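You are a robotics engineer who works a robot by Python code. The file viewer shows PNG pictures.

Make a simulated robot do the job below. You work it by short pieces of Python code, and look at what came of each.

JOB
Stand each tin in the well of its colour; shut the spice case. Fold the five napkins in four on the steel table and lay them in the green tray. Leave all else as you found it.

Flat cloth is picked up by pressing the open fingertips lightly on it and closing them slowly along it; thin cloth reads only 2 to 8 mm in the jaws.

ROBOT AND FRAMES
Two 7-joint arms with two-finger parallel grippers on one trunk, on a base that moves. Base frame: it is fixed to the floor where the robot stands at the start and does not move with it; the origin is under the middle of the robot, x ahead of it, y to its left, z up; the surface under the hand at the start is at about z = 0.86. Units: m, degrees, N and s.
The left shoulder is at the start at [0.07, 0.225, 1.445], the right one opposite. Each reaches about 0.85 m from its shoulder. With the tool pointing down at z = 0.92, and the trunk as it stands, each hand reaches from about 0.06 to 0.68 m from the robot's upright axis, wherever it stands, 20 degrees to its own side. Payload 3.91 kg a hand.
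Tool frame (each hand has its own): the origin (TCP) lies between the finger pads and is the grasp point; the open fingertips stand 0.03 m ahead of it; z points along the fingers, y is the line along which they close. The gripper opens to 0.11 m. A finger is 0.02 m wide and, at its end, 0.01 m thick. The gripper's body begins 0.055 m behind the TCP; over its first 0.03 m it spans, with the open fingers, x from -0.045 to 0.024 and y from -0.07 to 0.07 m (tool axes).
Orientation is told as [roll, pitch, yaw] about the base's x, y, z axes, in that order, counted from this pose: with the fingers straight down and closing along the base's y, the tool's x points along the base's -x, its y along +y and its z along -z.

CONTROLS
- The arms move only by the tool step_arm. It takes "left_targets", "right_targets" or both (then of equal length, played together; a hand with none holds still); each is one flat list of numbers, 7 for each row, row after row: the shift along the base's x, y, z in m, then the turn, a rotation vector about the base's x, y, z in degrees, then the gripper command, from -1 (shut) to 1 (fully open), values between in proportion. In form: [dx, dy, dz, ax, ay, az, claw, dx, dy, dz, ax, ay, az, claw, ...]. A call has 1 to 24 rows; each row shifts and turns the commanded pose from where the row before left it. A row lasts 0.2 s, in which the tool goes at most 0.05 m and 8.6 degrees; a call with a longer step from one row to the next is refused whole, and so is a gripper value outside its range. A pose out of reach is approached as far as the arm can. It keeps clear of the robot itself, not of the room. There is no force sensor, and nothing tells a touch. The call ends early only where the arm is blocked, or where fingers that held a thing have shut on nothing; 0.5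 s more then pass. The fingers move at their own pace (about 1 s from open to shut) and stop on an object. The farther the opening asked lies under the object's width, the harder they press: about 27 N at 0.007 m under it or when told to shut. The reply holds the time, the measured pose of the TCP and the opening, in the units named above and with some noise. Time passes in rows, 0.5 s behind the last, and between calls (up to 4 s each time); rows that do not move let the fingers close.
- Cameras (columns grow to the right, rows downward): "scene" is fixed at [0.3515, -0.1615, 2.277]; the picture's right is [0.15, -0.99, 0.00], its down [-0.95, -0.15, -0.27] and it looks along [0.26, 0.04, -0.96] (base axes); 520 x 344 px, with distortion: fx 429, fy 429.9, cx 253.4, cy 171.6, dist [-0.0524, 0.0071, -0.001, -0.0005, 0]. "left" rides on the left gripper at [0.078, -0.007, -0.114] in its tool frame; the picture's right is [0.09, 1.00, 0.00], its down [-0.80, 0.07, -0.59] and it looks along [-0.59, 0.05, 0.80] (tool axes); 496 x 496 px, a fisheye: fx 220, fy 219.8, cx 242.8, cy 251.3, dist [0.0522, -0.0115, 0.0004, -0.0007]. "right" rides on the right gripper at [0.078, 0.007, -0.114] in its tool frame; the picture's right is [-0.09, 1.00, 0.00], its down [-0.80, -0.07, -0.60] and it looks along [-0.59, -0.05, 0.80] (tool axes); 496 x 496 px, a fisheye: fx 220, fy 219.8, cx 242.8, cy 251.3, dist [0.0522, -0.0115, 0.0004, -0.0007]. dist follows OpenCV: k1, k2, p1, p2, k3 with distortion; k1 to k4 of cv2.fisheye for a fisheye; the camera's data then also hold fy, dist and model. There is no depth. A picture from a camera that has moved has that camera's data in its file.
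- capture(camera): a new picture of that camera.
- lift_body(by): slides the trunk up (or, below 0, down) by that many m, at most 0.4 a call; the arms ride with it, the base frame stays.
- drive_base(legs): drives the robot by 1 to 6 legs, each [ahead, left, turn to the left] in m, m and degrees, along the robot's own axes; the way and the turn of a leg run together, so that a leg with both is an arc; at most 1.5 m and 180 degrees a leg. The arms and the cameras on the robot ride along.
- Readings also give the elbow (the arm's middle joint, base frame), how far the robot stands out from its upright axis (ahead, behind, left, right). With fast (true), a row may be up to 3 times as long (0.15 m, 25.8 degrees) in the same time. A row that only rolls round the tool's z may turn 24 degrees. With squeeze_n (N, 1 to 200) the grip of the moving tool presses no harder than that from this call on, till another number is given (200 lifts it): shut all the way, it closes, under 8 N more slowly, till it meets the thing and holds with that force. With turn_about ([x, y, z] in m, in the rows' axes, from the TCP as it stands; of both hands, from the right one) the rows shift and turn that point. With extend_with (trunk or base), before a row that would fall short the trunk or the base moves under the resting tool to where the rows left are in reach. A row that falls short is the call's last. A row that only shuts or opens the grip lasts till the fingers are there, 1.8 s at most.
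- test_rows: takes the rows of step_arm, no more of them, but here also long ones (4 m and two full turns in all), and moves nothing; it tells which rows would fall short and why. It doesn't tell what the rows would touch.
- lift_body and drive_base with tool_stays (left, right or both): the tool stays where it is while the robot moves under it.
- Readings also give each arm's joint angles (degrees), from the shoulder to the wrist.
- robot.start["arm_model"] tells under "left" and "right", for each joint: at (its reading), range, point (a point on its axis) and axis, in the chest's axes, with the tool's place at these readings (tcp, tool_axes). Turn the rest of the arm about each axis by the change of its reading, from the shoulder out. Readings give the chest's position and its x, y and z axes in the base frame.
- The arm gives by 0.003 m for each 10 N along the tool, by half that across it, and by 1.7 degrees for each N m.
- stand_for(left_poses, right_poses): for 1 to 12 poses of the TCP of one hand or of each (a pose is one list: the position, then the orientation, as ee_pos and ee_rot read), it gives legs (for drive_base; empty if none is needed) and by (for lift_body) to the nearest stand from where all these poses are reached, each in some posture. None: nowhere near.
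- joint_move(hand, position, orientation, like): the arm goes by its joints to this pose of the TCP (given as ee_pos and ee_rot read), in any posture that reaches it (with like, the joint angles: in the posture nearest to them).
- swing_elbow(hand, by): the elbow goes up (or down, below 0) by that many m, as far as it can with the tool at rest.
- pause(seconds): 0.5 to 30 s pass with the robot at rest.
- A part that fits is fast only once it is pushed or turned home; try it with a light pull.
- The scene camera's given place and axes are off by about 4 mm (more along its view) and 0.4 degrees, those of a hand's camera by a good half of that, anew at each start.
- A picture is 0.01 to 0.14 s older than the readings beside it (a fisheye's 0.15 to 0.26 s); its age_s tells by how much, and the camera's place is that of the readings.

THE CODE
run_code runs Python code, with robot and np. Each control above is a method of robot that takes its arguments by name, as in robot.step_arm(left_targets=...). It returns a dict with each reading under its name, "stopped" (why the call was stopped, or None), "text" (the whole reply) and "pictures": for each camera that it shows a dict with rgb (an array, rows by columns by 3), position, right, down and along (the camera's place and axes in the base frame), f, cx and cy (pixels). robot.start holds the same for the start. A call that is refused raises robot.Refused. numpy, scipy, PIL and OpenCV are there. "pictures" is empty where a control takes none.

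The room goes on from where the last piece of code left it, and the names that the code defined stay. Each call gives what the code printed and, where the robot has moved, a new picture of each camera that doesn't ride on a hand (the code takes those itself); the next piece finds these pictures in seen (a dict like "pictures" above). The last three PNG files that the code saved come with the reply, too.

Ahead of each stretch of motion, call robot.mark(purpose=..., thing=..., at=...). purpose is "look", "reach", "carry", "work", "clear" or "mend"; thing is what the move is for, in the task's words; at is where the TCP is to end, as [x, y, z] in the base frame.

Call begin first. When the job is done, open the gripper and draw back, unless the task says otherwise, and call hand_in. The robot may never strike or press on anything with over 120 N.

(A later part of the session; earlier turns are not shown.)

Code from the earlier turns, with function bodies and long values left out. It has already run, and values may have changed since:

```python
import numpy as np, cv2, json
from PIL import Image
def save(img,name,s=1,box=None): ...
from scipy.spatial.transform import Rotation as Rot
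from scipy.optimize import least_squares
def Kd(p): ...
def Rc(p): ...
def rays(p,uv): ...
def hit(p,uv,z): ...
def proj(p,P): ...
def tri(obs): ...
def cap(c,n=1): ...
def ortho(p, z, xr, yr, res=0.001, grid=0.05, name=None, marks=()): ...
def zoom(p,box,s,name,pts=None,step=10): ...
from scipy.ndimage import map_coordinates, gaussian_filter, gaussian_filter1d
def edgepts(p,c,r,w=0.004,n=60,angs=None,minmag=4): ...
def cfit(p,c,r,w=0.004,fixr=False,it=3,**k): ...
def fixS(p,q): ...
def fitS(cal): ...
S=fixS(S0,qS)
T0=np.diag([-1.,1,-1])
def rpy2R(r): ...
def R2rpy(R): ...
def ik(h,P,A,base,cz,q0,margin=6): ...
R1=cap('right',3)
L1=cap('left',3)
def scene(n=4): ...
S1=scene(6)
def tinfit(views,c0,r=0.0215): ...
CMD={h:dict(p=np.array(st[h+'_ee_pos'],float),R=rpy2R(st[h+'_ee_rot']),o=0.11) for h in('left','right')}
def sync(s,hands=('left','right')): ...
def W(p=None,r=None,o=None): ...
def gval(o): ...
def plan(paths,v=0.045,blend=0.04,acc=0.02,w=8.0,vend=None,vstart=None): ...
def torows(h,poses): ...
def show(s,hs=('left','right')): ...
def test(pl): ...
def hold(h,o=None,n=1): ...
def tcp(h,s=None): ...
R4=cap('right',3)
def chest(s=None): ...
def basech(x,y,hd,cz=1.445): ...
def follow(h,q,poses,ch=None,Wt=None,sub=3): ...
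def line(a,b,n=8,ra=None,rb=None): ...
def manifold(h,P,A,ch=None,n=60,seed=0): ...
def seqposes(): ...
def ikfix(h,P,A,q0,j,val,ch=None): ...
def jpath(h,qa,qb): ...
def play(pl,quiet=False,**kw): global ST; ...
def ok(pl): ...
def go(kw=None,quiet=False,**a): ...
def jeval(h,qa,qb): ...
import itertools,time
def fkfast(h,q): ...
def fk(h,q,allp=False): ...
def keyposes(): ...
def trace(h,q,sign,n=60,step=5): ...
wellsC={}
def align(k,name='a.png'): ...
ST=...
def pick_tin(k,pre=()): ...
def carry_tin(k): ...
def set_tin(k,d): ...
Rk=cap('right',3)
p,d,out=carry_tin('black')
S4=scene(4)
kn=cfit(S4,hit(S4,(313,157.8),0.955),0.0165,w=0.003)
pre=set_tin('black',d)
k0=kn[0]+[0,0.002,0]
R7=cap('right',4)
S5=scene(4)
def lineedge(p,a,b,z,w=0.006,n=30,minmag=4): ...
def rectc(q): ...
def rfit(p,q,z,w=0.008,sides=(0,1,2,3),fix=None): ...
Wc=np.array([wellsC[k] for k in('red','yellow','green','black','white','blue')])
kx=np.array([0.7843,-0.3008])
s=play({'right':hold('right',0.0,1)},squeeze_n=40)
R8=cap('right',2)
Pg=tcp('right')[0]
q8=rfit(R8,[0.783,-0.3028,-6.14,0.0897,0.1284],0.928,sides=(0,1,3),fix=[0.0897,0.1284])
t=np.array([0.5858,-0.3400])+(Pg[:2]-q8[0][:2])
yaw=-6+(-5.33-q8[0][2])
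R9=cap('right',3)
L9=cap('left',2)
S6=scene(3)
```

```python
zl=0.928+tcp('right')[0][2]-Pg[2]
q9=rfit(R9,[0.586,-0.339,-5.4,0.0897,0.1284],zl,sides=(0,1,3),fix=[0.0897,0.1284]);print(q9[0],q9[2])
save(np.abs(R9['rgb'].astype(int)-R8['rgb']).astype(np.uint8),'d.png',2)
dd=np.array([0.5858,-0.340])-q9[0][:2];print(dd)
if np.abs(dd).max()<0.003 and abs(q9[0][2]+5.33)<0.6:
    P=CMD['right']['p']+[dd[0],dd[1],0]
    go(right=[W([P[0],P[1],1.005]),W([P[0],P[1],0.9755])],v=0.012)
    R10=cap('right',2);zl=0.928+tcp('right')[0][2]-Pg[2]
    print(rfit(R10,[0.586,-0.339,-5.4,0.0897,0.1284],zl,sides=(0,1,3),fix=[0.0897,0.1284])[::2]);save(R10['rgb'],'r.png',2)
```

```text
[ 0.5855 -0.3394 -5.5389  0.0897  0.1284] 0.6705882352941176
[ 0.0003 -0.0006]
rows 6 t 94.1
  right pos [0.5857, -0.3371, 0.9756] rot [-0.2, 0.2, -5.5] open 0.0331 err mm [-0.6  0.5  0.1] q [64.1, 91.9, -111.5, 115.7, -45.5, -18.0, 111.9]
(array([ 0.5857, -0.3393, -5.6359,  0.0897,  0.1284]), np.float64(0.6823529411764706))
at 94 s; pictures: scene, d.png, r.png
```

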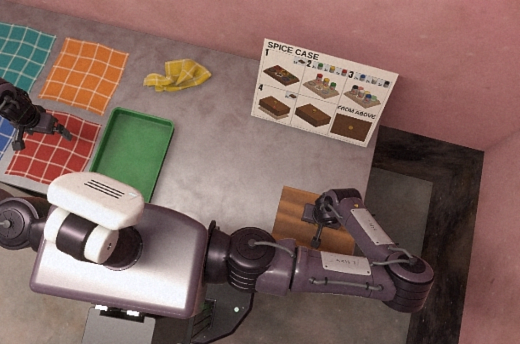

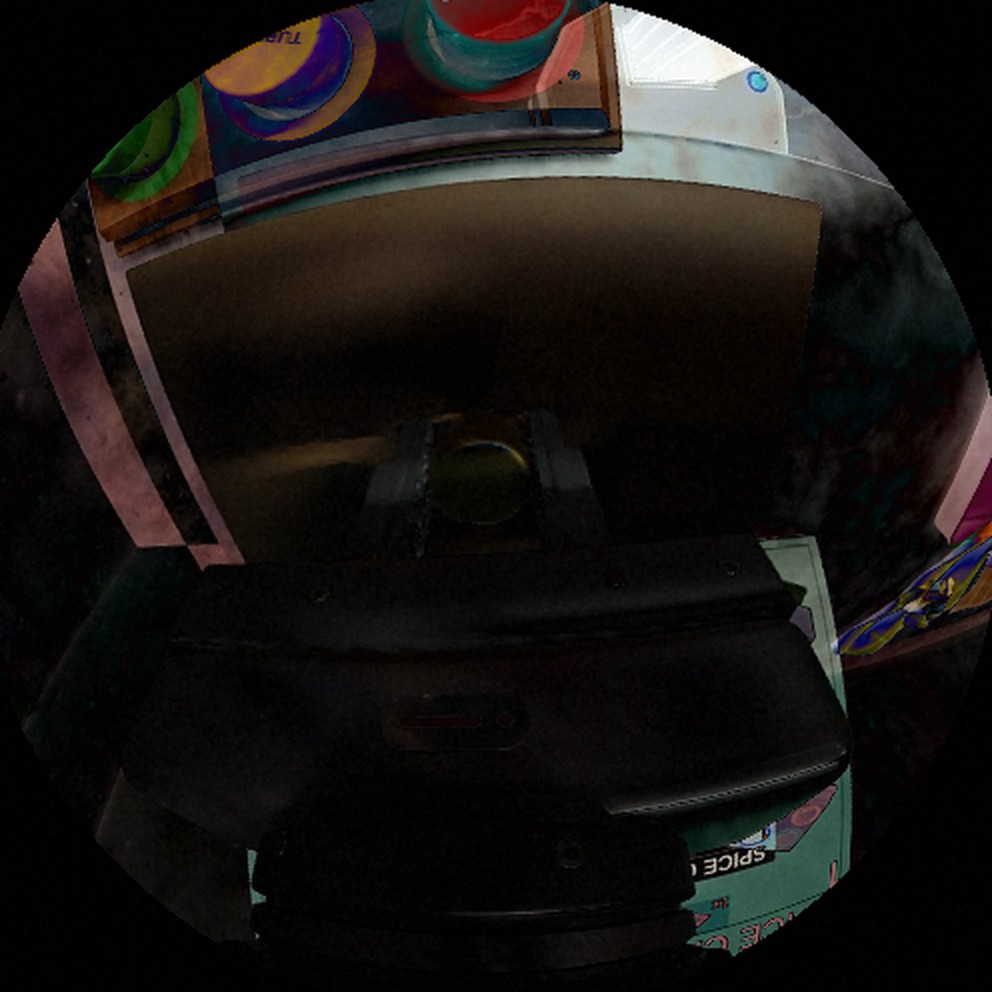

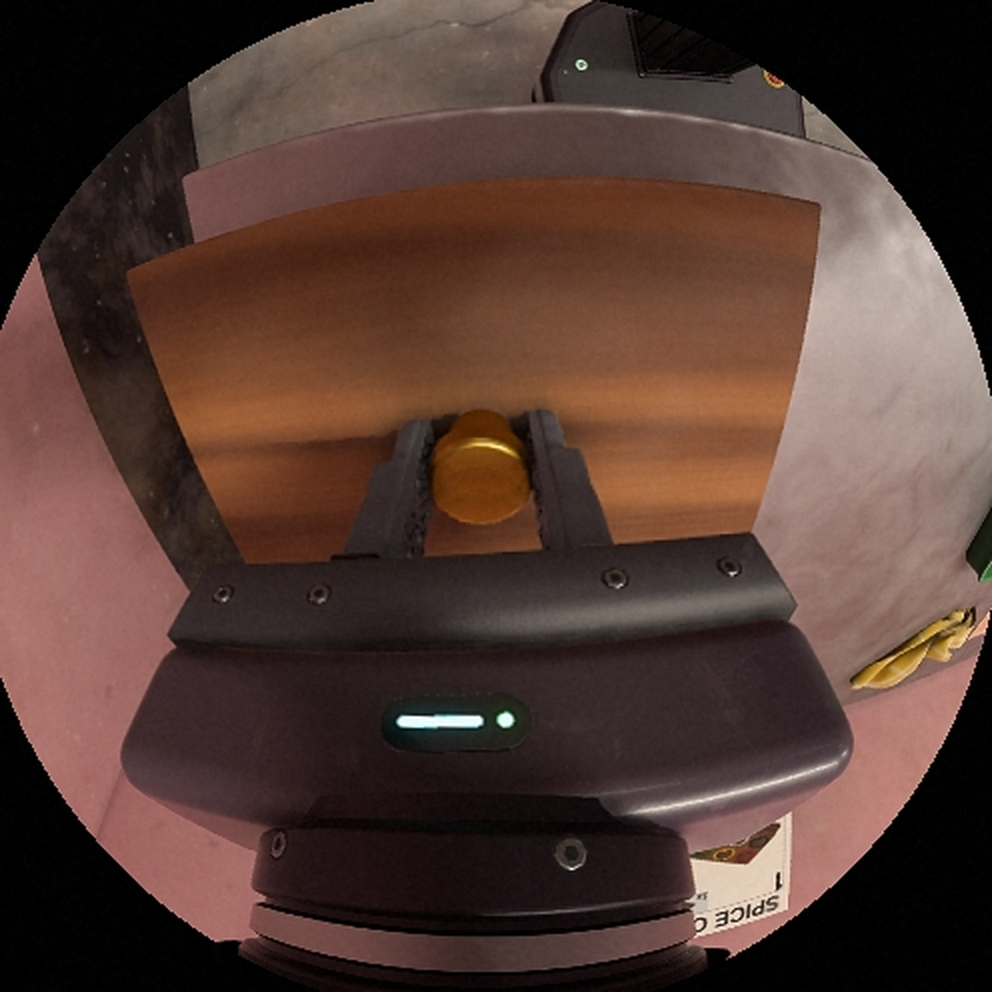

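```python
robot.mark(purpose='work',thing='spice case lid',at=[P[0],P[1],0.974])
go(right=[W([P[0],P[1],0.9705])],v=0.004)
R11=cap('right',2);print(rfit(R11,[0.586,-0.339,-5.4,0.0897,0.1284],0.94,sides=(0,1,3))[::2],rfit(R10,[0.586,-0.339,-5.4,0.0897,0.1284],0.94,sides=(0,1,3))[::2])
```

```text
rows 2 t 94.8
  right pos [0.5862, -0.3366, 0.9752] rot [-0.1, 0.2, -5.5] open 0.0331 err mm [-0.1  1.   4.7] q [64.0, 91.6, -111.4, 115.4, -45.3, -17.7, 111.7]
(array([ 1.9343, -0.4698, -5.5331,  1.4441,  0.1288]), np.float64(0.9047619047619048)) (array([ 1.764 , -0.4555, -5.6045,  1.2737,  0.1295]), np.float64(0.9775280898876404))
at 95 s; pictures: scene
```

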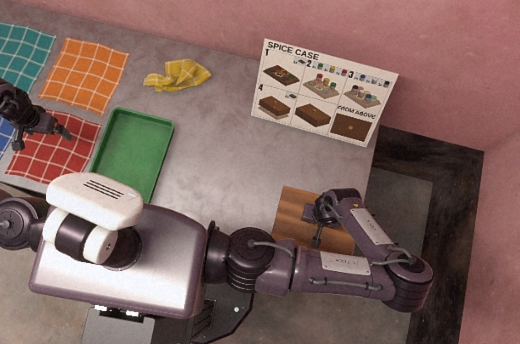

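```python
robot.mark(purpose='clear',thing='spice case lid',at=[0.63,-0.06,1.02])
c=CMD['right'];play({'right':[(c['p']+[0,0,0.004],c['R'],0.0),(c['p']+[0,0,0.004],c['R'],0.05),(c['p']+[0,0,0.004],c['R'],0.05),(c['p']+[0,0,0.004],c['R'],0.05)]})
go(right=[W([P[0],P[1],1.035]),W([0.63,-0.05,1.0],[0,0,90])],blend=0.02)
R12=cap('right',3);save(R12['rgb'],'r.png',2);S7=scene(4);zoom(S7,(250,160,380,290),7,'a.png')
ortho(L9,0.856,(0.45,1.0),(0.1,1.15),0.0007,name='o.png');
```

```text
rows 4 t 96.0
  right pos [0.5862, -0.3366, 0.9748] rot [-0.1, 0.2, -5.4] open 0.05 err mm [-0.1  1.   0.3] q [63.9, 91.7, -111.4, 115.5, -45.3, -17.9, 111.8]
rows 16 t 100.2
  right pos [0.6292, -0.048, 0.9999] rot [0.2, 0.3, 90.0] open 0.05 err mm [-0.8  2.  -0.1] q [69.8, 37.6, -108.0, 118.4, -70.3, -28.3, 78.5]
at 100 s; pictures: scene, r.png, a.png, o.png
```

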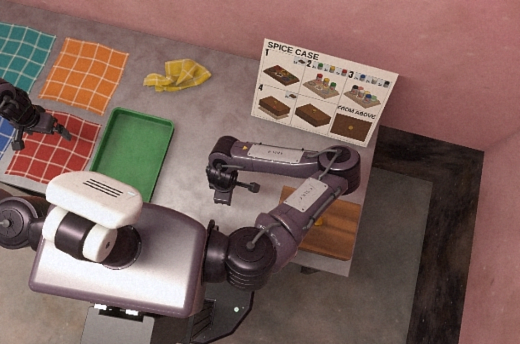

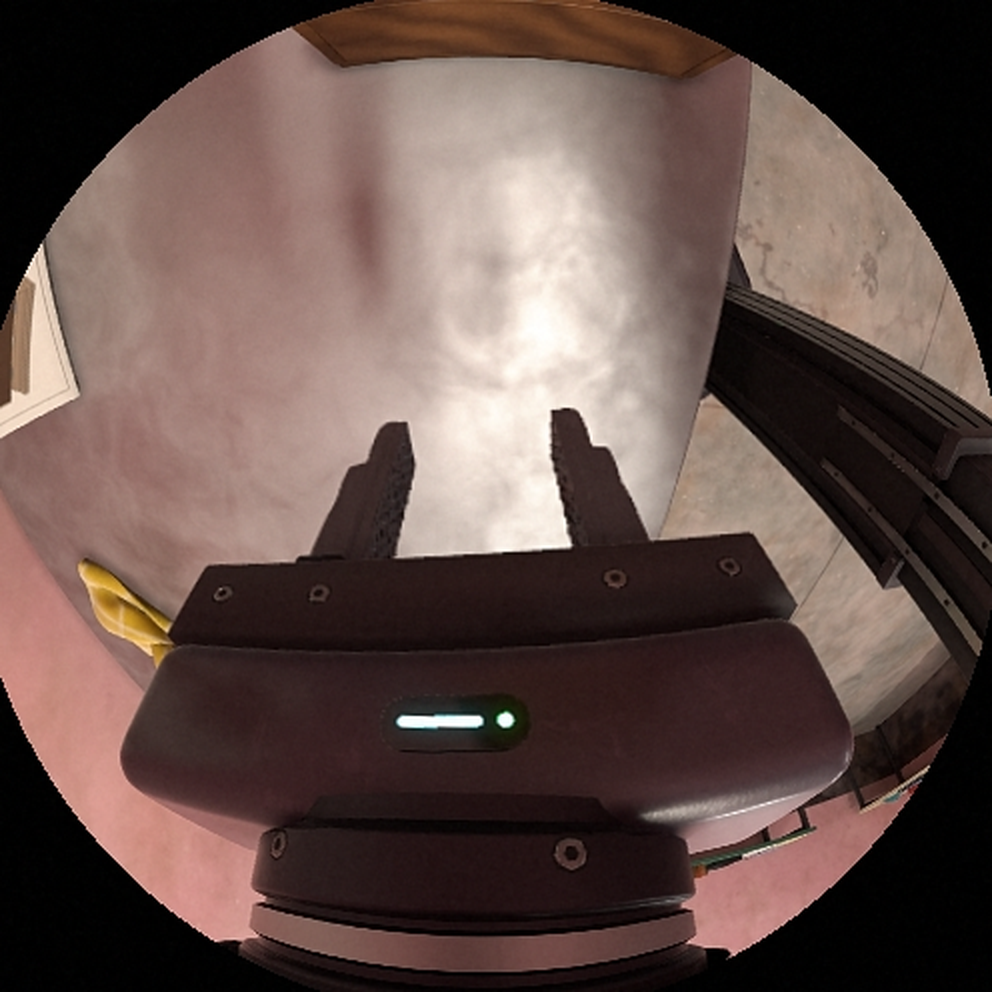

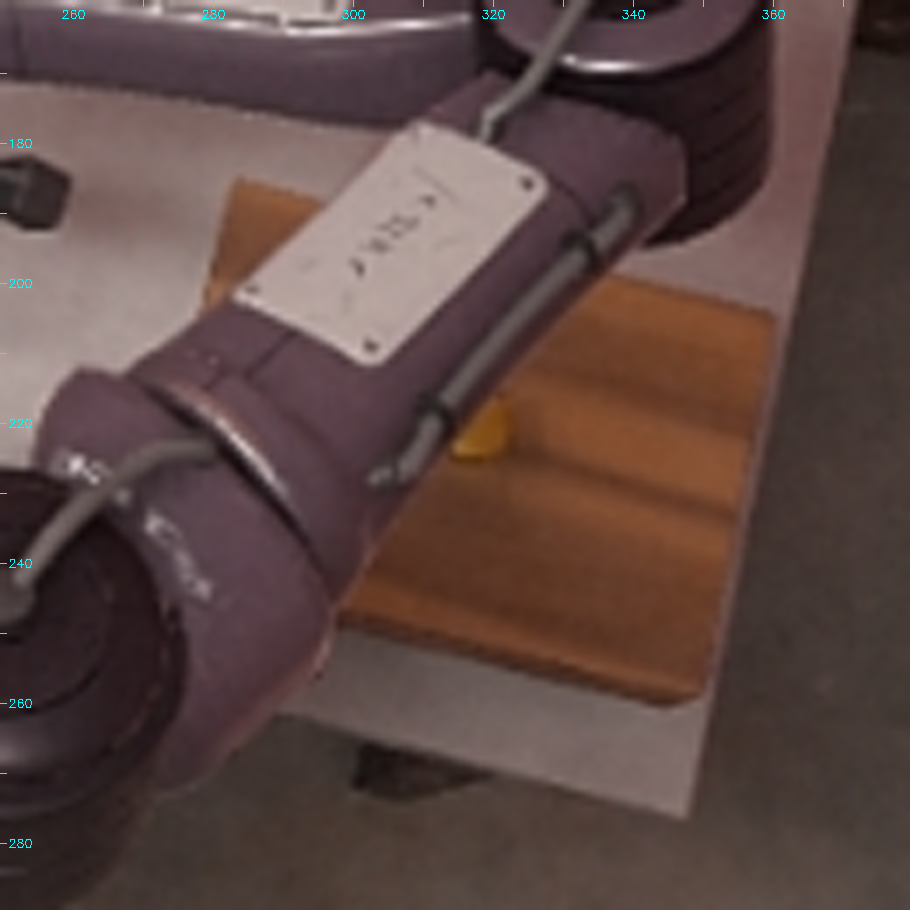

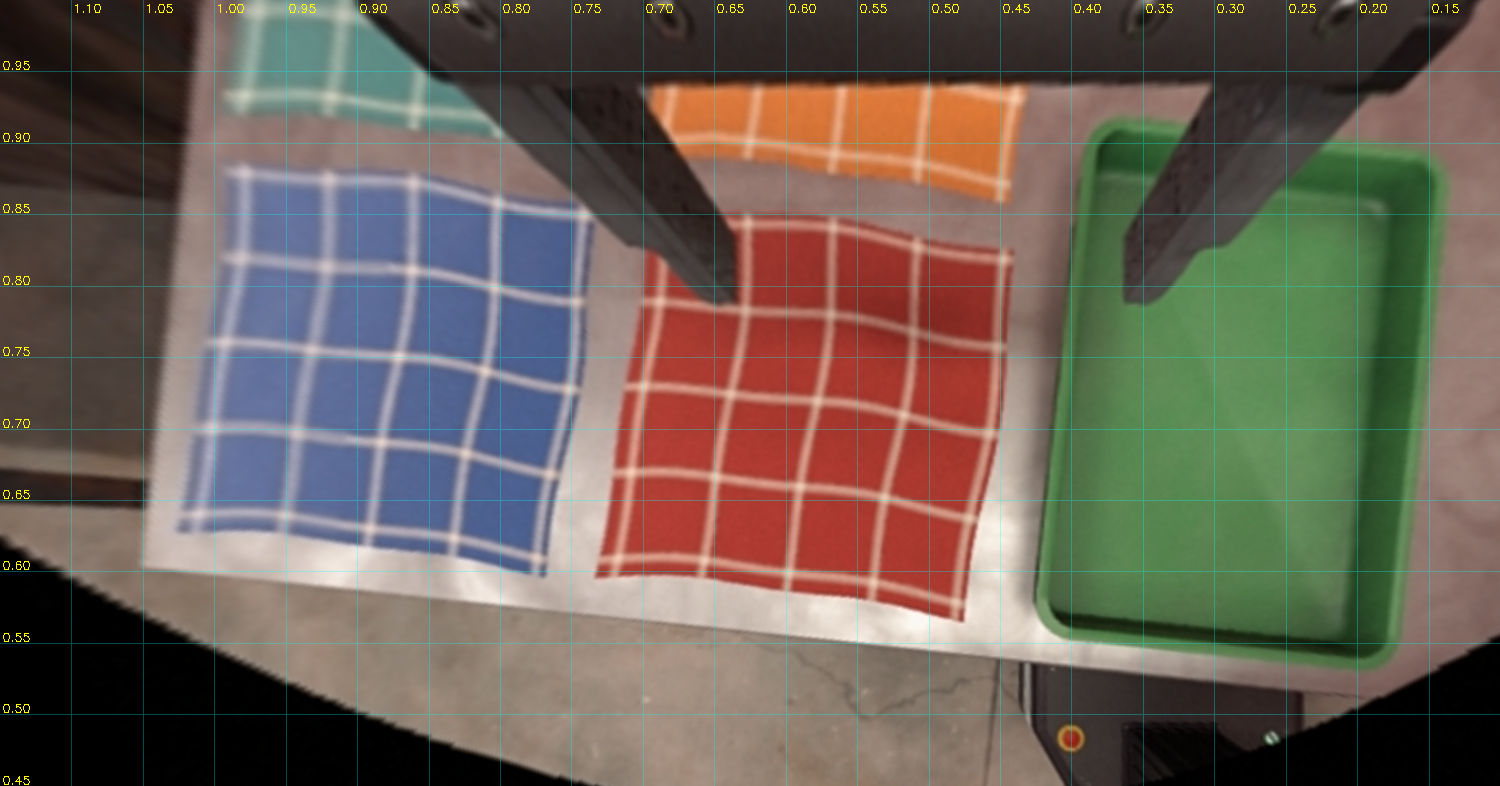

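```python
TH=-6.2;O=np.array([0.437,-0.479]);U=np.array([np.cos(np.radians(TH)),np.sin(np.radians(TH))]);V=np.array([-U[1],U[0]]);ZT=0.855
def T(u,v,z=0): return np.array([*(O+u*U+v*V),ZT+z])
def toT(P):
    P=np.array(P,float);d=P[...,:2]-O;return np.stack([d@U,d@V]+([P[...,2]-ZT] if P.shape[-1]==3 else []),-1)
def orthoT(p,z,ur,vr,res=0.0007,grid=0.05,name=None,marks=(),ret='grid'):
    us=np.arange(ur[1],ur[0],-res);vs=np.arange(vr[1],vr[0],-res);A,B=np.meshgrid(us,vs,indexing='ij')
    XY=O+A.reshape(-1,1)*U+B.reshape(-1,1)*V;uv=proj(p,np.c_[XY,np.full(A.size,ZT+z)]).astype(np.float32)
    im=cv2.remap(p['rgb'],uv[:,0].reshape(A.shape),uv[:,1].reshape(A.shape),cv2.INTER_CUBIC)
    if ret=='raw': return im
    ov=im.copy()
    for x in np.arange(np.ceil(ur[0]/grid)*grid,ur[1],grid):
        r=int(round((ur[1]-x)/res));cv2.line(ov,(0,r),(im.shape[1],r),(0,255,255),1)
        for I in(im,ov): cv2.putText(I,'%.2f'%x,(2,r-2),0,0.4,(255,255,0),1)
    for y in np.arange(np.ceil(vr[0]/grid)*grid,vr[1],grid):
        c=int(round((vr[1]-y)/res));cv2.line(ov,(c,0),(c,im.shape[0]),(0,255,255),1)
        for I in(im,ov): cv2.putText(I,'%.2f'%y,(c+2,12),0,0.4,(255,255,0),1)
    im=cv2.addWeighted(ov,0.3,im,0.7,0)
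    for m in marks: cv2.drawMarker(im,(int(round((vr[1]-m[1])/res)),int(round((ur[1]-m[0])/res))),(255,0,255),cv2.MARKER_CROSS,12,1)
    if name: Image.fromarray(im).save(name)
    return im
SG={'left':1,'right':-1}
def dirs(phi):
    a=np.radians(phi);return np.array([np.cos(a),np.sin(a)]),np.array([-np.sin(a),np.cos(a)])   # closing dir d, ridge dir e (table frame)
def ori(h,phi=0,out=0,lean=0):
    # out: wrist leans outward along the ridge; lean: wrist leans toward +d
    M=Rot.from_euler('z',TH+phi,degrees=True)*Rot.from_euler('y',lean,degrees=True)*Rot.from_euler('x',-SG[h]*out,degrees=True)*Rot.from_euler('z',-SG[h]*90,degrees=True)
    return M.as_matrix()@T0
def tipW(h,uv,z,phi=0,out=0,lean=0,o=None):
    R=ori(h,phi,out,lean);return W(T(uv[0],uv[1],z)-0.03*R[:,2],R,o)
def pair(c,half,z,phi=0,out=0,lean=0,o=None):
    d,e=dirs(phi);return {h:tipW(h,np.array(c)+SG[h]*half*e,z,phi,out,lean,o) for h in SG}
def both(*prs): return {h:[p[h] for p in prs] for h in SG}
def standch(u,v,hd=0,cz=1.445):
    b=T(u,v);return basech(b[0],b[1],TH+hd,cz)
def simseq(seq,ch,qs=None,ch0=None,verbose=True):
    out={}
    for h in SG:
        q=np.array(ST[h+'_joint angles'] if qs is None else qs[h]);c,C=ch;p,a=fk(h,q);P=C@p+c;A=C@a;rows=[]
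        for pr in seq:
            w=pr[h];rv=Rot.from_matrix(w['r']@A.T).as_rotvec();n=int(max(2,np.linalg.norm(w['p']-P)/0.04,np.linalg.norm(rv)/0.2))
            Q=follow(h,q,[(P+(w['p']-P)*t,Rot.from_rotvec(rv*t).as_matrix()@A) for t in np.linspace(0,1,n+1)[1:]],ch,sub=1);q=Q[-1];P,A=w['p'],w['r'];rows.append(q)
        out[h]=np.array(rows)
    if verbose: print(np.c_[out['left'],out['right']].round(0))
    return out
orthoT(L9,0.002,(-0.05,0.45),(0.65,1.6),name='o.png');orthoT(S,0.002,(0.25,0.72),(0.55,1.55),name='a.png');orthoT(L1,0.002,(0.0,0.72),(0.6,1.6),name='b.png')
c=np.array([0.165,1.10]);d45,_=dirs(45)
seq=[pair(c,.1125,.06),pair(c,.1125,0),pair(c,.1125,.13),pair(c-0.065*d45,.1125,.12,45),pair(c+0.045*d45,.1125,.02,45,0,35),pair(c,.05,.06,-45,22),pair(c,.05,0,-45,22),pair(c,.05,.13,-45,22),pair(c,.05,.02,0,22,35),pair([0.06,0.825],.05,.16,0,22),pair([0.17,0.825],.05,.02,0,22,35),pair([0.33,0.825],.05,.16,0,22),pair([0.22,0.825],.05,.02,0,22,-35)]
simseq(seq,standch(-0.16,1.05));
```

```text
[[  79.   36. -128.  108.  -49.  -21.   67.   65.   24. -108.   99.  -65.  -27.   73.]
 [  72.   32. -130.   98.  -41.  -21.   62.   59.   21. -112.   89.  -56.  -28.   65.]
 [  88.   41. -125.  119.  -58.  -18.   73.   70.   26. -103.  109.  -75.  -24.   82.]
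 [  72.   24. -119.  127.  -69.  -35.  146.   75.   26. -108.  104.  -69.  -19.   32.]
 [  66.   43. -122.   88.  -42.   19.   88.   91.  -48. -179.   72.   44.   56.  122.]
 [  84.   24. -135.   91.  -34.   15.   22.  105.  -50. -171.  111.   -0.  -34.  186.]
 [  76.   19. -137.   79.  -30.   16.   19.   87.  -49. -183.  100.   -1.  -34.  185.]
 [  94.   29. -133.  101.  -39.   16.   26.  128.  -50. -156.  123.    3.  -31.  189.]
 [  69.   23. -128.   69.  -44.   37.   58.   73.  -24. -207.   56.   63.   24.  149.]
 [  74.   -4. -110.  106.  -52.  -26.  100.   87.  -13. -233.  129.   81.  -16.   62.]
 [  55.  -27. -134.   18.  -46.   52.   71.   67.    4. -220.   49.   77.   28.  132.]
 [  73.   -6.  -96.   56.  -58.   -1.   59.   94.  -10. -232.   79.   74.    3.  111.]
 [  56.   -5. -128.   75.   -8.  -48.   50.   69.   -2. -217.   89.   70.  -51.   64.]]
at 100 s; pictures: o.png, a.png, b.png
```

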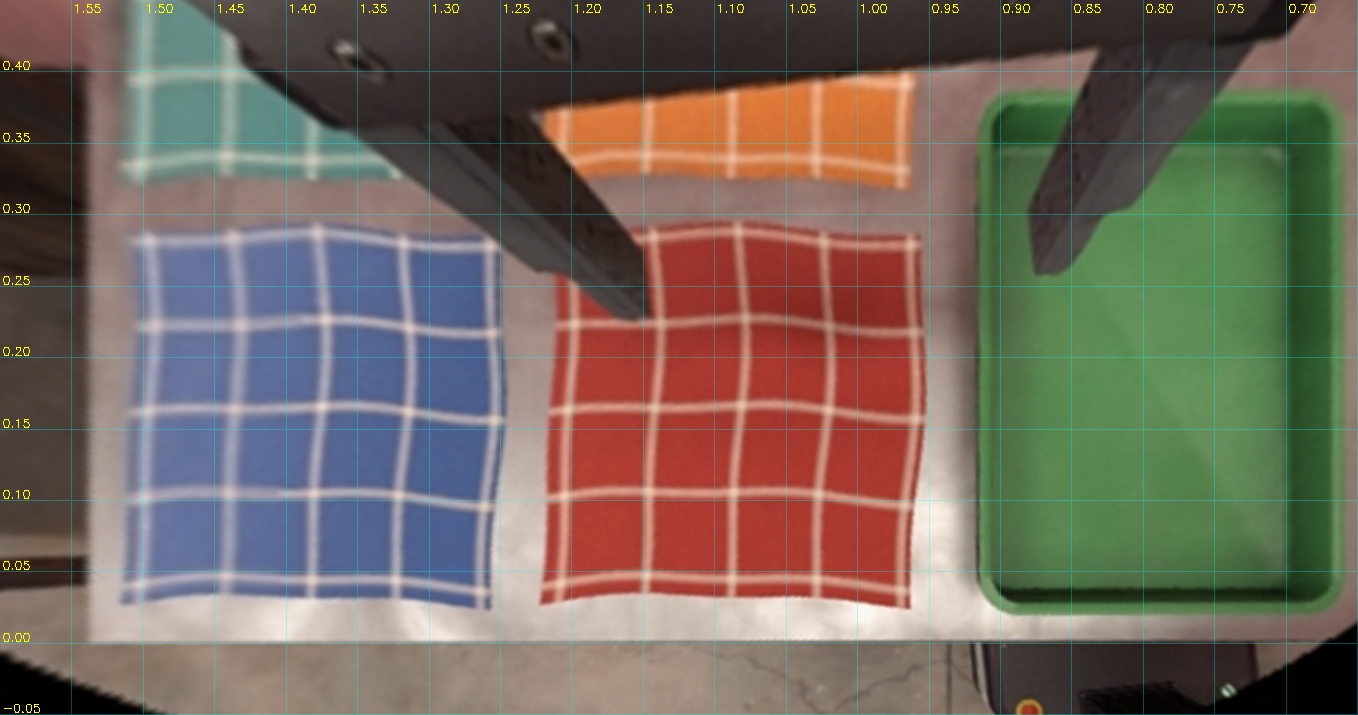

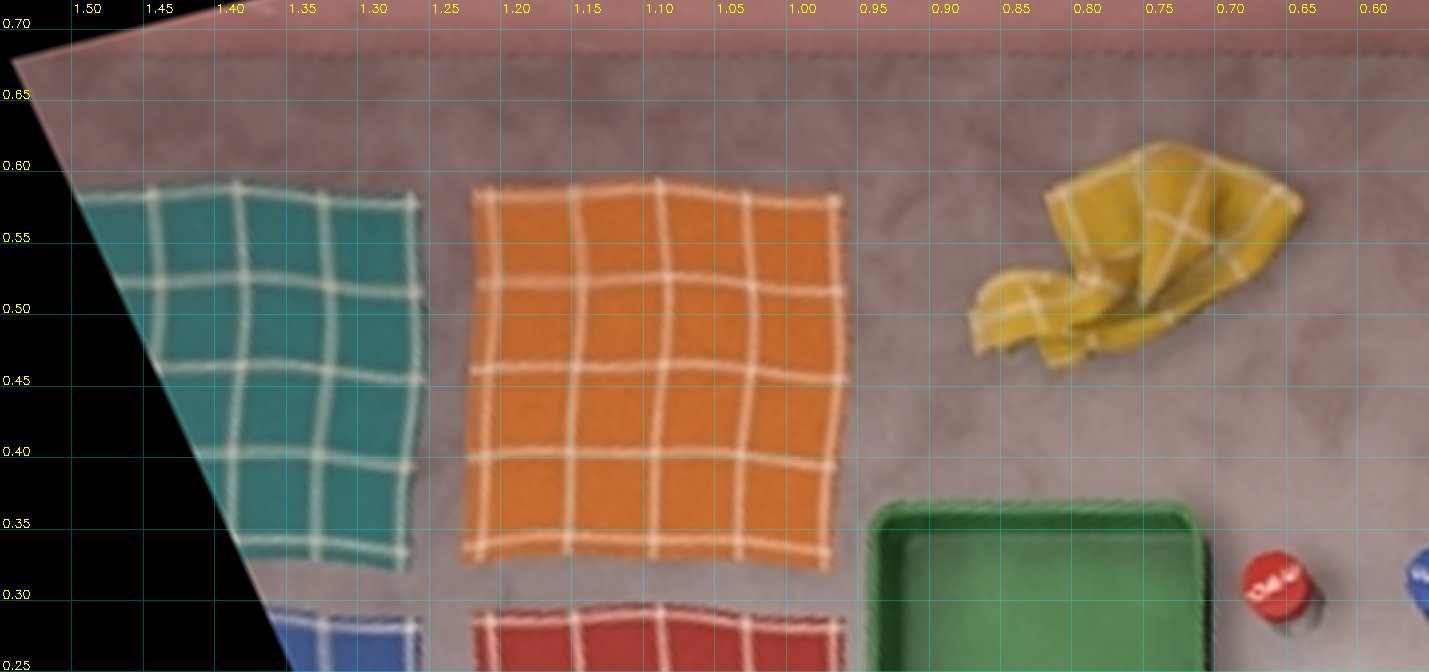

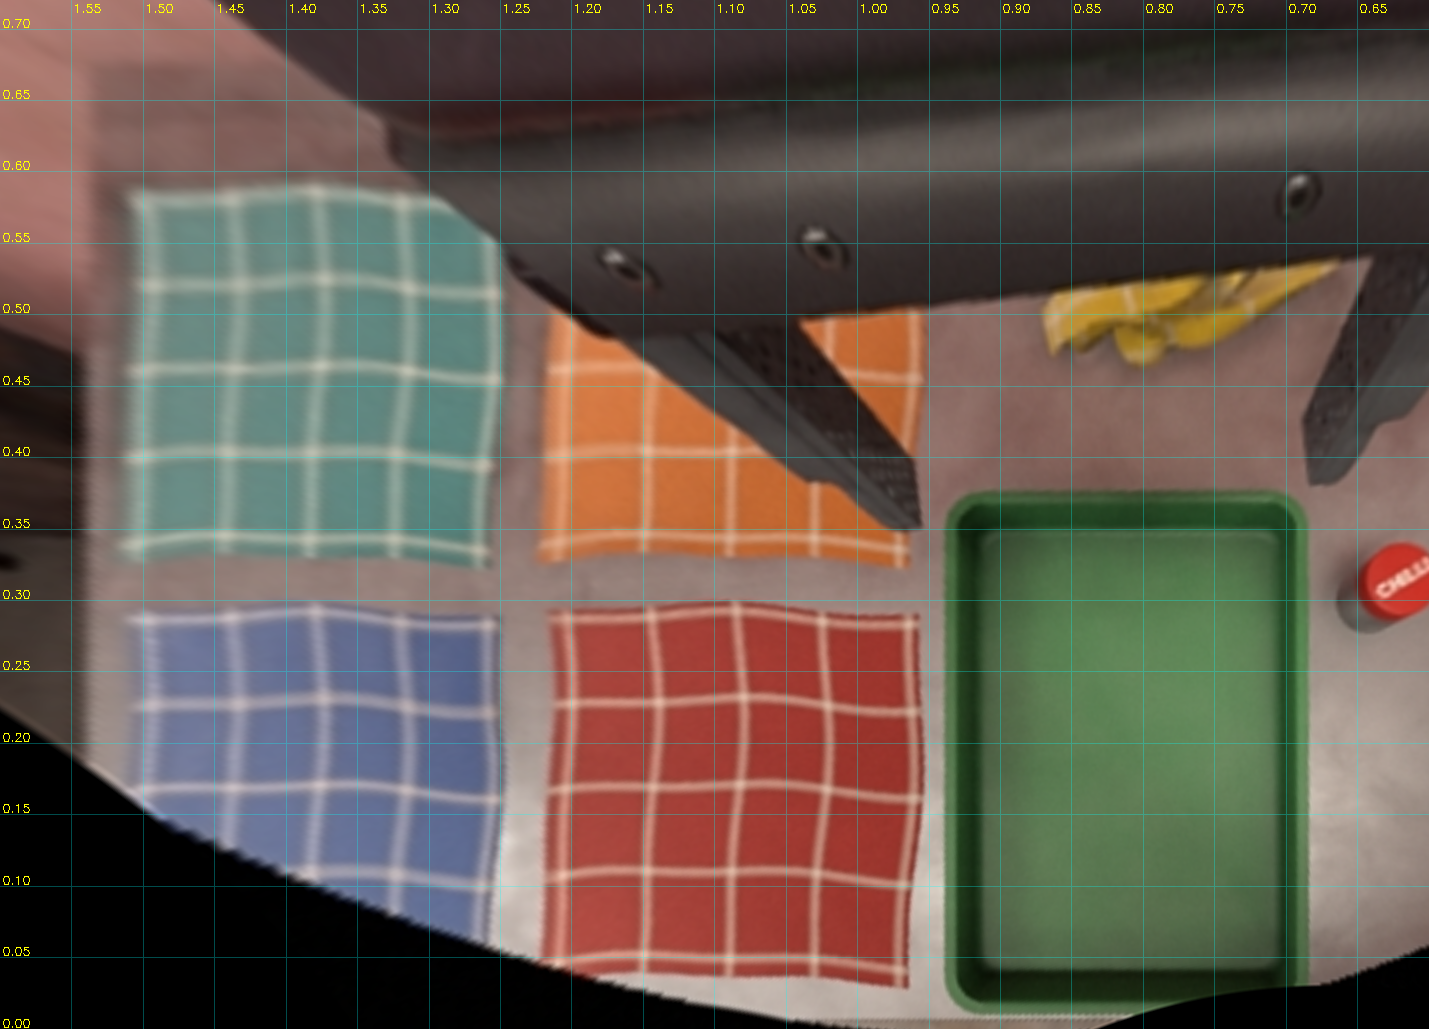

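```python
def margin(out):
    m=[]
    for h in SG:
        Q=out[h];m+= [Q[:,1].min()+18,Q[:,3].min()-20,140-Q[:,3].max(),84-np.abs(Q[:,4]).max(),150+Q[:,2].min(),168-np.abs(Q[:,6]).max()]
    return np.array(m)
def foldseq(c,ph,cw=None):
    cw=c if cw is None else cw;d,_=dirs(ph);d2,_=dirs(ph-90*np.sign(ph))
    return [pair(c,.1125,.06),pair(c,.1125,0),pair(c,.1125,.125),pair(cw+0.065*d,.1125,.115,ph),pair(cw-0.045*d,.1125,.02,ph,0,-35),pair(cw,.05,.06,ph-90*np.sign(ph),20),pair(cw,.05,0,ph-90*np.sign(ph),20),pair(cw,.05,.13,ph-90*np.sign(ph),20),pair(cw-[0.05,0],.05,.02,0,20,-20),pair([0.33,0.81],.05,.16,0,20),pair([0.23,0.81],.05,.02,0,20,-35),pair([0.18,0.81],.05,.16,0,20),pair([0.08,0.81],.05,.02,0,20,-25)]
c=np.array([0.162,1.087]);res=[]
for u,v,hd,cz,ph in itertools.product((-0.12,-0.17,-0.22),(0.92,0.97,1.02),(0,),(1.445,1.40),(45,-45)):
    o=simseq(foldseq(c,ph),standch(u,v,hd,cz),verbose=False);m=margin(o);res.append([u,v,hd,cz,ph,m.min(),*m])
res=np.array(res);print(res[np.argsort(-res[:,5])][:12].round(2))
```

```text
[[ -0.22   1.02   0.     1.44  45.    -9.94   2.34  21.27  26.42  -9.94  -4.19   1.55  13.4   32.85  31.61  10.28  25.06  69.79]
 [ -0.22   0.97   0.     1.44  45.   -10.63  10.94  35.33  25.96 -10.63  -9.83   4.54   1.67  18.37  30.02   8.63  24.86  76.86]
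 [ -0.22   1.02   0.     1.44 -45.   -10.83   1.91  11.21  17.17  18.33   9.13  70.78  -4.93  35.44  32.52 -10.83   1.61  12.17]
 [ -0.22   1.02   0.     1.4   45.   -14.07   5.66  26.71  20.55 -14.07   3.05  -8.24  16.14  39.18  23.32  -0.67  29.1   52.58]
 [ -0.22   0.97   0.     1.44 -45.   -14.61  14.61  28.22  15.42  22.82  10.55  79.01 -14.61  25.51  29.9   -6.37   3.37  20.04]
 [ -0.17   1.02   0.     1.44 -45.   -15.13  12.39  34.17  10.5   17.01   5.87  72.84  -7.98  41.76  23.35 -15.13  -8.04   2.56]
 [ -0.22   0.97   0.     1.4  -45.   -15.56  17.13  34.65   9.22  18.91  13.28  71.36 -15.56  36.47  21.08 -13.37   8.63   9.61]
 [ -0.22   0.97   0.     1.4   45.   -15.97  15.43  39.41  20.19 -15.97  -1.48  -7.88   5.23  26.52  20.94  -8.96  28.3   54.31]
 [ -0.22   1.02   0.     1.4  -45.   -16.57   5.85  20.18  11.11  15.17  12.2   61.36  -6.55  44.39  23.39 -16.57   7.89   2.52]
 [ -0.17   0.97   0.     1.44 -45.   -17.15  21.61  45.73   8.67  20.08   7.57  83.1  -17.15  27.48  20.52 -10.38  -5.57  11.15]
 [ -0.17   1.02   0.     1.44  45.   -17.6    2.9   39.82  18.35 -17.6   -8.58 -10.51  19.14  48.2   24.86   8.87  19.73  74.31]
 [ -0.22   0.92   0.     1.4   45.   -17.77  22.77  48.59  21.51 -17.77  -8.18  -3.47 -10.87   3.2   19.96   2.66  36.83  85.33]]
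at 100 s; pictures: none, as the robot has not moved
```

```python
def foldseq(c,ph,ph2,cw=None,lean=-30):
    cw=c if cw is None else cw;d,_=dirs(ph)
    return [pair(c,.1125,.06),pair(c,.1125,0),pair(c,.1125,.125),pair(cw+0.065*d,.1125,.115,ph),pair(cw-0.045*d,.1125,.02,ph,0,lean),pair(cw,.05,.06,ph2,18),pair(cw,.05,0,ph2,18),pair(cw,.05,.12,ph2*0.7,18),pair(cw-[0.05,0],.05,.02,0,18,-10),pair([0.33,0.81],.05,.15,0,18),pair([0.23,0.81],.05,.02,0,18,-30),pair([0.18,0.81],.05,.13,0,18),pair([0.08,0.81],.05,.02,0,18,-25)]
res=[]
for u,v,(ph,ph2) in itertools.product((-0.14,-0.19,-0.24),(0.95,1.0,1.05),((0,90),(0,-90),(20,-70),(-20,70),(35,-55),(-35,55))):
    o=simseq(foldseq(c,ph,ph2),standch(u,v,0),verbose=False);m=margin(o);res.append([u,v,ph,ph2,m.min(),*m])
res=np.array(res);res=res[np.argsort(-res[:,4])];print(res[:10].round(2))
r=res[0];simseq(foldseq(c,r[2],r[3]),standch(r[0],r[1]));
```

```text
[[ -0.19   1.   -20.    70.    -0.69  11.2   26.9   14.1   18.45   2.59  60.51   0.25  24.29  28.78  -0.69   3.52  37.98]
 [ -0.19   0.95   0.   -90.    -1.31  19.96  42.41  24.99  29.42  -1.31  92.57  13.73  49.58  26.99   3.54  23.07  36.9 ]
 [ -0.24   0.95   0.   -90.    -2.29  11.51  22.76  31.77  29.52  -2.29  98.08  12.69  42.09  30.44   8.8   28.07  42.43]
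 [ -0.19   1.05   0.    90.    -3.25  -3.25   2.46  18.8   10.95   0.1   66.35  -1.66  23.56  31.58  10.85  -0.33  91.7 ]
 [ -0.19   1.     0.   -90.    -4.33  10.02  32.22  25.11  28.19  -4.33  89.67  25.2   57.37  28.42   8.65  24.17  49.02]
 [ -0.24   1.   -35.    55.    -5.09  -5.09  -3.64  22.75   6.21   9.49  69.61   2.86  15.47  32.1   -2.33  10.38  29.44]
 [ -0.19   1.05  35.   -55.    -5.36  -4.12  20.7   25.89  -5.36  -3.41  12.03  27.68  50.53  26.57  10.85  21.83  76.28]
 [ -0.24   1.     0.   -90.    -5.53  -1.87   5.67  31.6   24.27  -5.53 102.76  23.37  38.44  31.94   8.8   26.04  51.65]
 [ -0.14   1.05   0.   -90.    -6.12  -4.3   37.03  18.81  25.72  -6.12  75.62  35.86  66.83  19.54   9.52  15.04  65.01]
 [ -0.14   0.95   0.   -90.    -6.39  18.56  56.32  16.84  29.02  -6.13  88.69  12.88  52.98  19.19  -6.39   2.59  26.17]]
[[  81.   41. -129.  105.  -47.  -17.   59.   65.   16. -107.   91.  -66.  -24.   73.]
 [  73.   36. -131.   95.  -40.  -17.   56.   60.   13. -111.   80.  -58.  -24.   65.]
 [  89.   46. -127.  115.  -56.  -15.   64.   70.   19. -102.  100.  -75.  -21.   80.]
 [  89.   32. -126.   93.  -54.   -2.   41.   68.   21.  -99.   96.  -75.  -22.   94.]
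 [  70.   50. -147.  108.   16.  -38.    4.   48.   -5. -120.   84.  -85.  -65.  130.]
 [  43.   49.  -99.  117.  -34.  -55.  107.   81.  -13. -137.   60.  -41.   31.   13.]
 [  41.   44. -105.  106.  -19.  -51.   99.   70.  -18. -144.   44.  -38.   34.   10.]
 [  54.   57.  -99.  126.  -44.  -42.   96.   87.    4. -124.   81.  -46.   18.   32.]
 [  52.   55. -114.  109.  -19.  -27.   29.   64.   17. -126.   99.  -26.  -34.   65.]
 [  72.   -7.  -94.   47.  -62.   -0.   52.   94.   44. -129.   81.  -42.   22.   42.]
 [  57.    1. -118.   74.  -18.  -43.   48.   68.   56. -137.   97.   11.  -16.   19.]
 [  58.    6.  -87.   83.  -66.  -25.   66.   94.   64. -133.  111.  -40.    2.   41.]
 [  49.    2. -121.   90.  -17.  -58.   52.   62.   66. -146.  111.   23.  -22.    6.]]
at 100 s; pictures: none, as the robot has not moved
```

```python
def drive_to(u,v,hd=0,**kw):
    global ST
    c,C=chest();x,y,h0=ST['robot x, y, heading'];h0=np.degrees(np.arctan2(C[1,0],C[0,0]))
    b=T(u,v)[:2];dth=TH+hd-h0;a=np.radians(h0+dth/2);Rm=np.array([[np.cos(a),np.sin(a)],[-np.sin(a),np.cos(a)]]);dd=Rm@(b-[x,y])/np.sinc(np.radians(dth)/2/np.pi)
    s=robot.drive_base(legs=[[float(dd[0]),float(dd[1]),float(dth)]],**kw);ST=s;sync(s)
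    print('base',toT(np.array(s['robot x, y, heading'][:2])).round(3),s['robot x, y, heading'][2]-TH,s['stopped'],'t',s['clock']);return s
def tip(h,s=None):
    P,A=tcp(h,s);return toT(P+0.03*A[:,2])
def tips(): print('tips',{h:(tip(h).round(4).tolist(),ST[h+'_opening']) for h in SG})
c=np.array([0.161,1.087])
robot.mark(purpose='reach',thing='red napkin',at=T(*c,0.03).tolist())
drive_to(-0.19,0.96)
go(**both(pair(c,.113,.035,o=0.05)));tips()
def look(ur,vr,z=0.002,res=0.0005,n=2,raw=True):
    global PL,PR
    PL=cap('left',n);PR=cap('right',n)
    a=orthoT(PL,z,ur,vr,res,marks=[tip(h) for h in SG]);b=orthoT(PR,z,ur,vr,res,marks=[tip(h) for h in SG]);Image.fromarray(np.hstack([a,b])).save('o.png')
    if raw: save(np.hstack([PL['rgb'][:380],PR['rgb'][:380]]),'h.png',1.6)
look((0,0.33),(0.9,1.27))
```

```text
base [-0.192  0.965] 0.10000000000000053 None t 103.4
rows 14 t 106.6
  left pos [0.7268, 0.6983, 0.9192] rot [-0.1, 0.0, -96.3] open 0.0509 err mm [ 0.1  1.7 -0.8] q [74.2, 48.5, -124.4, 102.5, -46.0, -19.5, 49.2]
  right pos [0.7026, 0.4735, 0.9195] rot [0.2, 0.4, 83.9] open 0.05 err mm [ 0.4  1.6 -0.5] q [62.2, 8.9, -107.4, 82.7, -64.9, -24.5, 72.7]
tips {'left': ([0.1609, 1.2017, 0.0342], 0.0509), 'right': ([0.1611, 0.9754, 0.0345], 0.05)}
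at 107 s; pictures: scene, o.png, h.png
```

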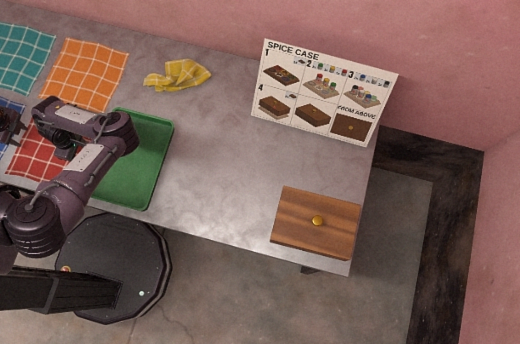

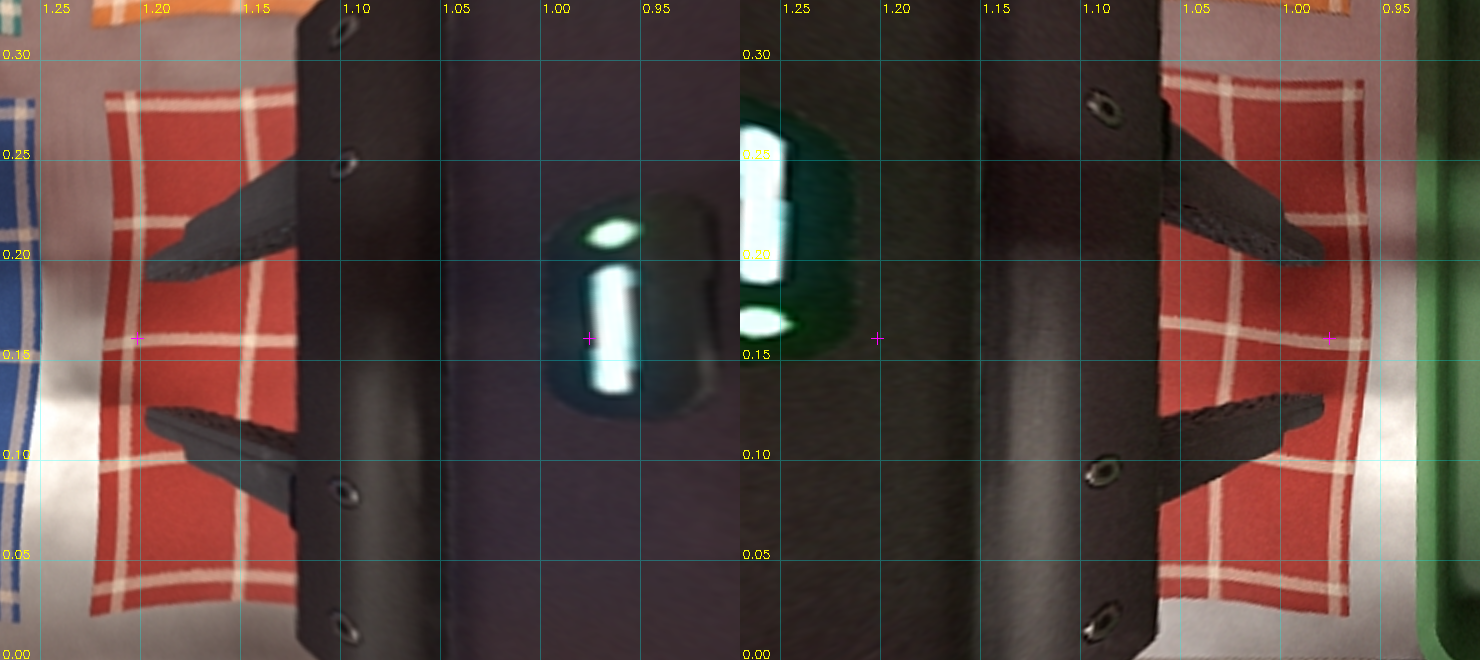

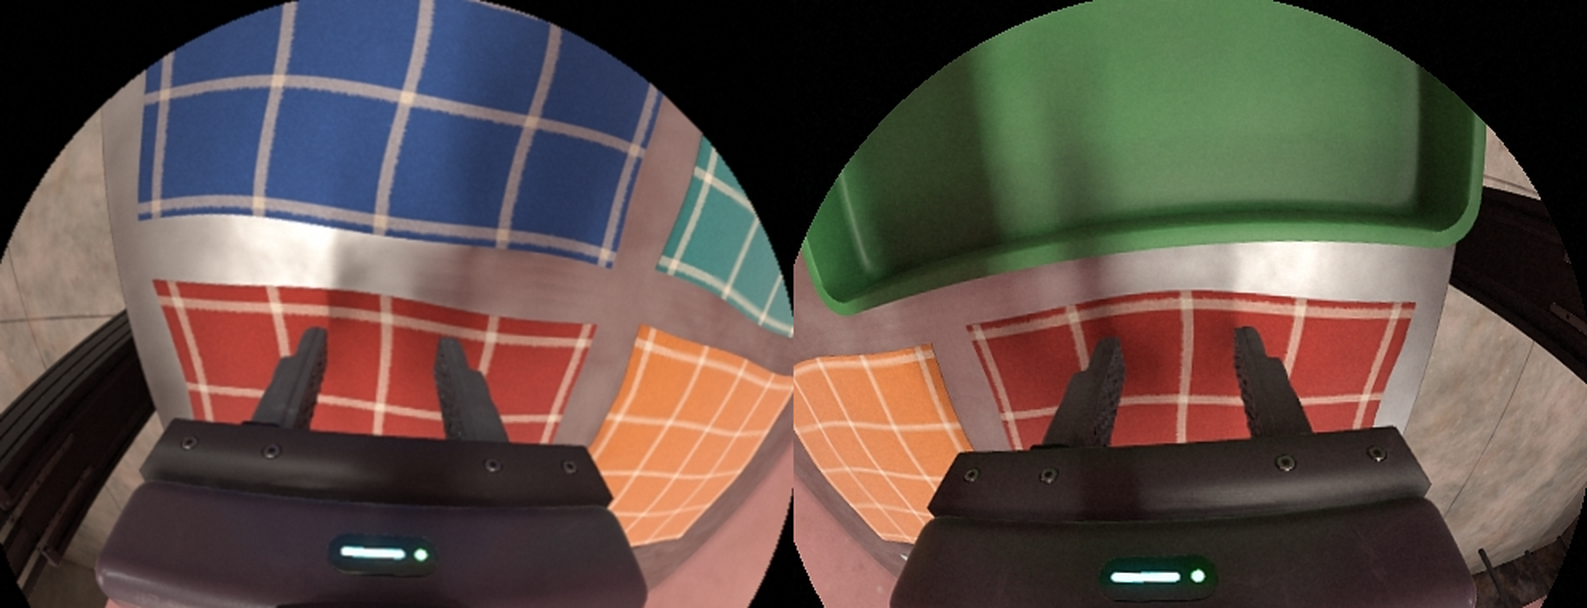

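```python
c=np.array([0.156,1.086])
go(**both(pair(c,.113,.012),pair(c,.113,0.0)),v=0.012,blend=0.005);tips()
```

```text
rows 4 t 108.1
  left pos [0.7218, 0.6966, 0.8913] rot [0.0, 0.2, -96.2] open 0.0473 err mm [0.2 0.5 6.3] q [70.0, 45.7, -124.4, 97.5, -42.6, -19.7, 47.5]
  right pos [0.6979, 0.4734, 0.8914] rot [-0.1, 0.1, 84.0] open 0.05 err mm [0.7 1.9 6.4] q [59.3, 7.6, -109.2, 77.9, -60.6, -25.1, 68.9]
tips {'left': ([0.1562, 1.1996, 0.0063], 0.0473), 'right': ([0.1566, 0.975, 0.0064], 0.05)}
at 108 s; pictures: scene
```

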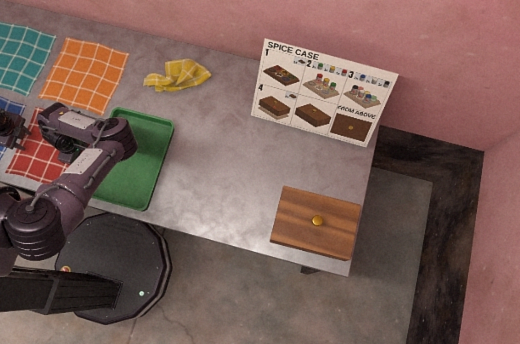

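```python
def closerows(o0,n=6,dz=0):
    pl={}
    for h in SG:
        c_=CMD[h];pl[h]=[(c_['p']+[0,0,dz],c_['R'],o) for o in list(np.linspace(o0,0.014,n+1)[1:])+[0.0]]
    return pl
play(closerows(0.05,6,0.0042),squeeze_n=25);tips()
look((0,0.33),(0.9,1.27))
```

```text
rows 7 t 116.1
  left pos [0.7218, 0.697, 0.8914] rot [0.1, -0.1, -96.2] open 0.0052 err mm [0.2 0.9 2.2] q [69.9, 46.3, -124.4, 98.2, -42.2, -20.0, 47.2]
  right pos [0.697, 0.4737, 0.8914] rot [-0.1, -0.2, 83.7] open 0.0036 err mm [-0.2  2.2  2.2] q [59.2, 8.2, -109.1, 78.9, -60.4, -25.7, 69.4]
tips {'left': ([0.1562, 1.1998, 0.0064], 0.0052), 'right': ([0.1556, 0.9753, 0.0064], 0.0036)}
at 116 s; pictures: scene, o.png, h.png
```

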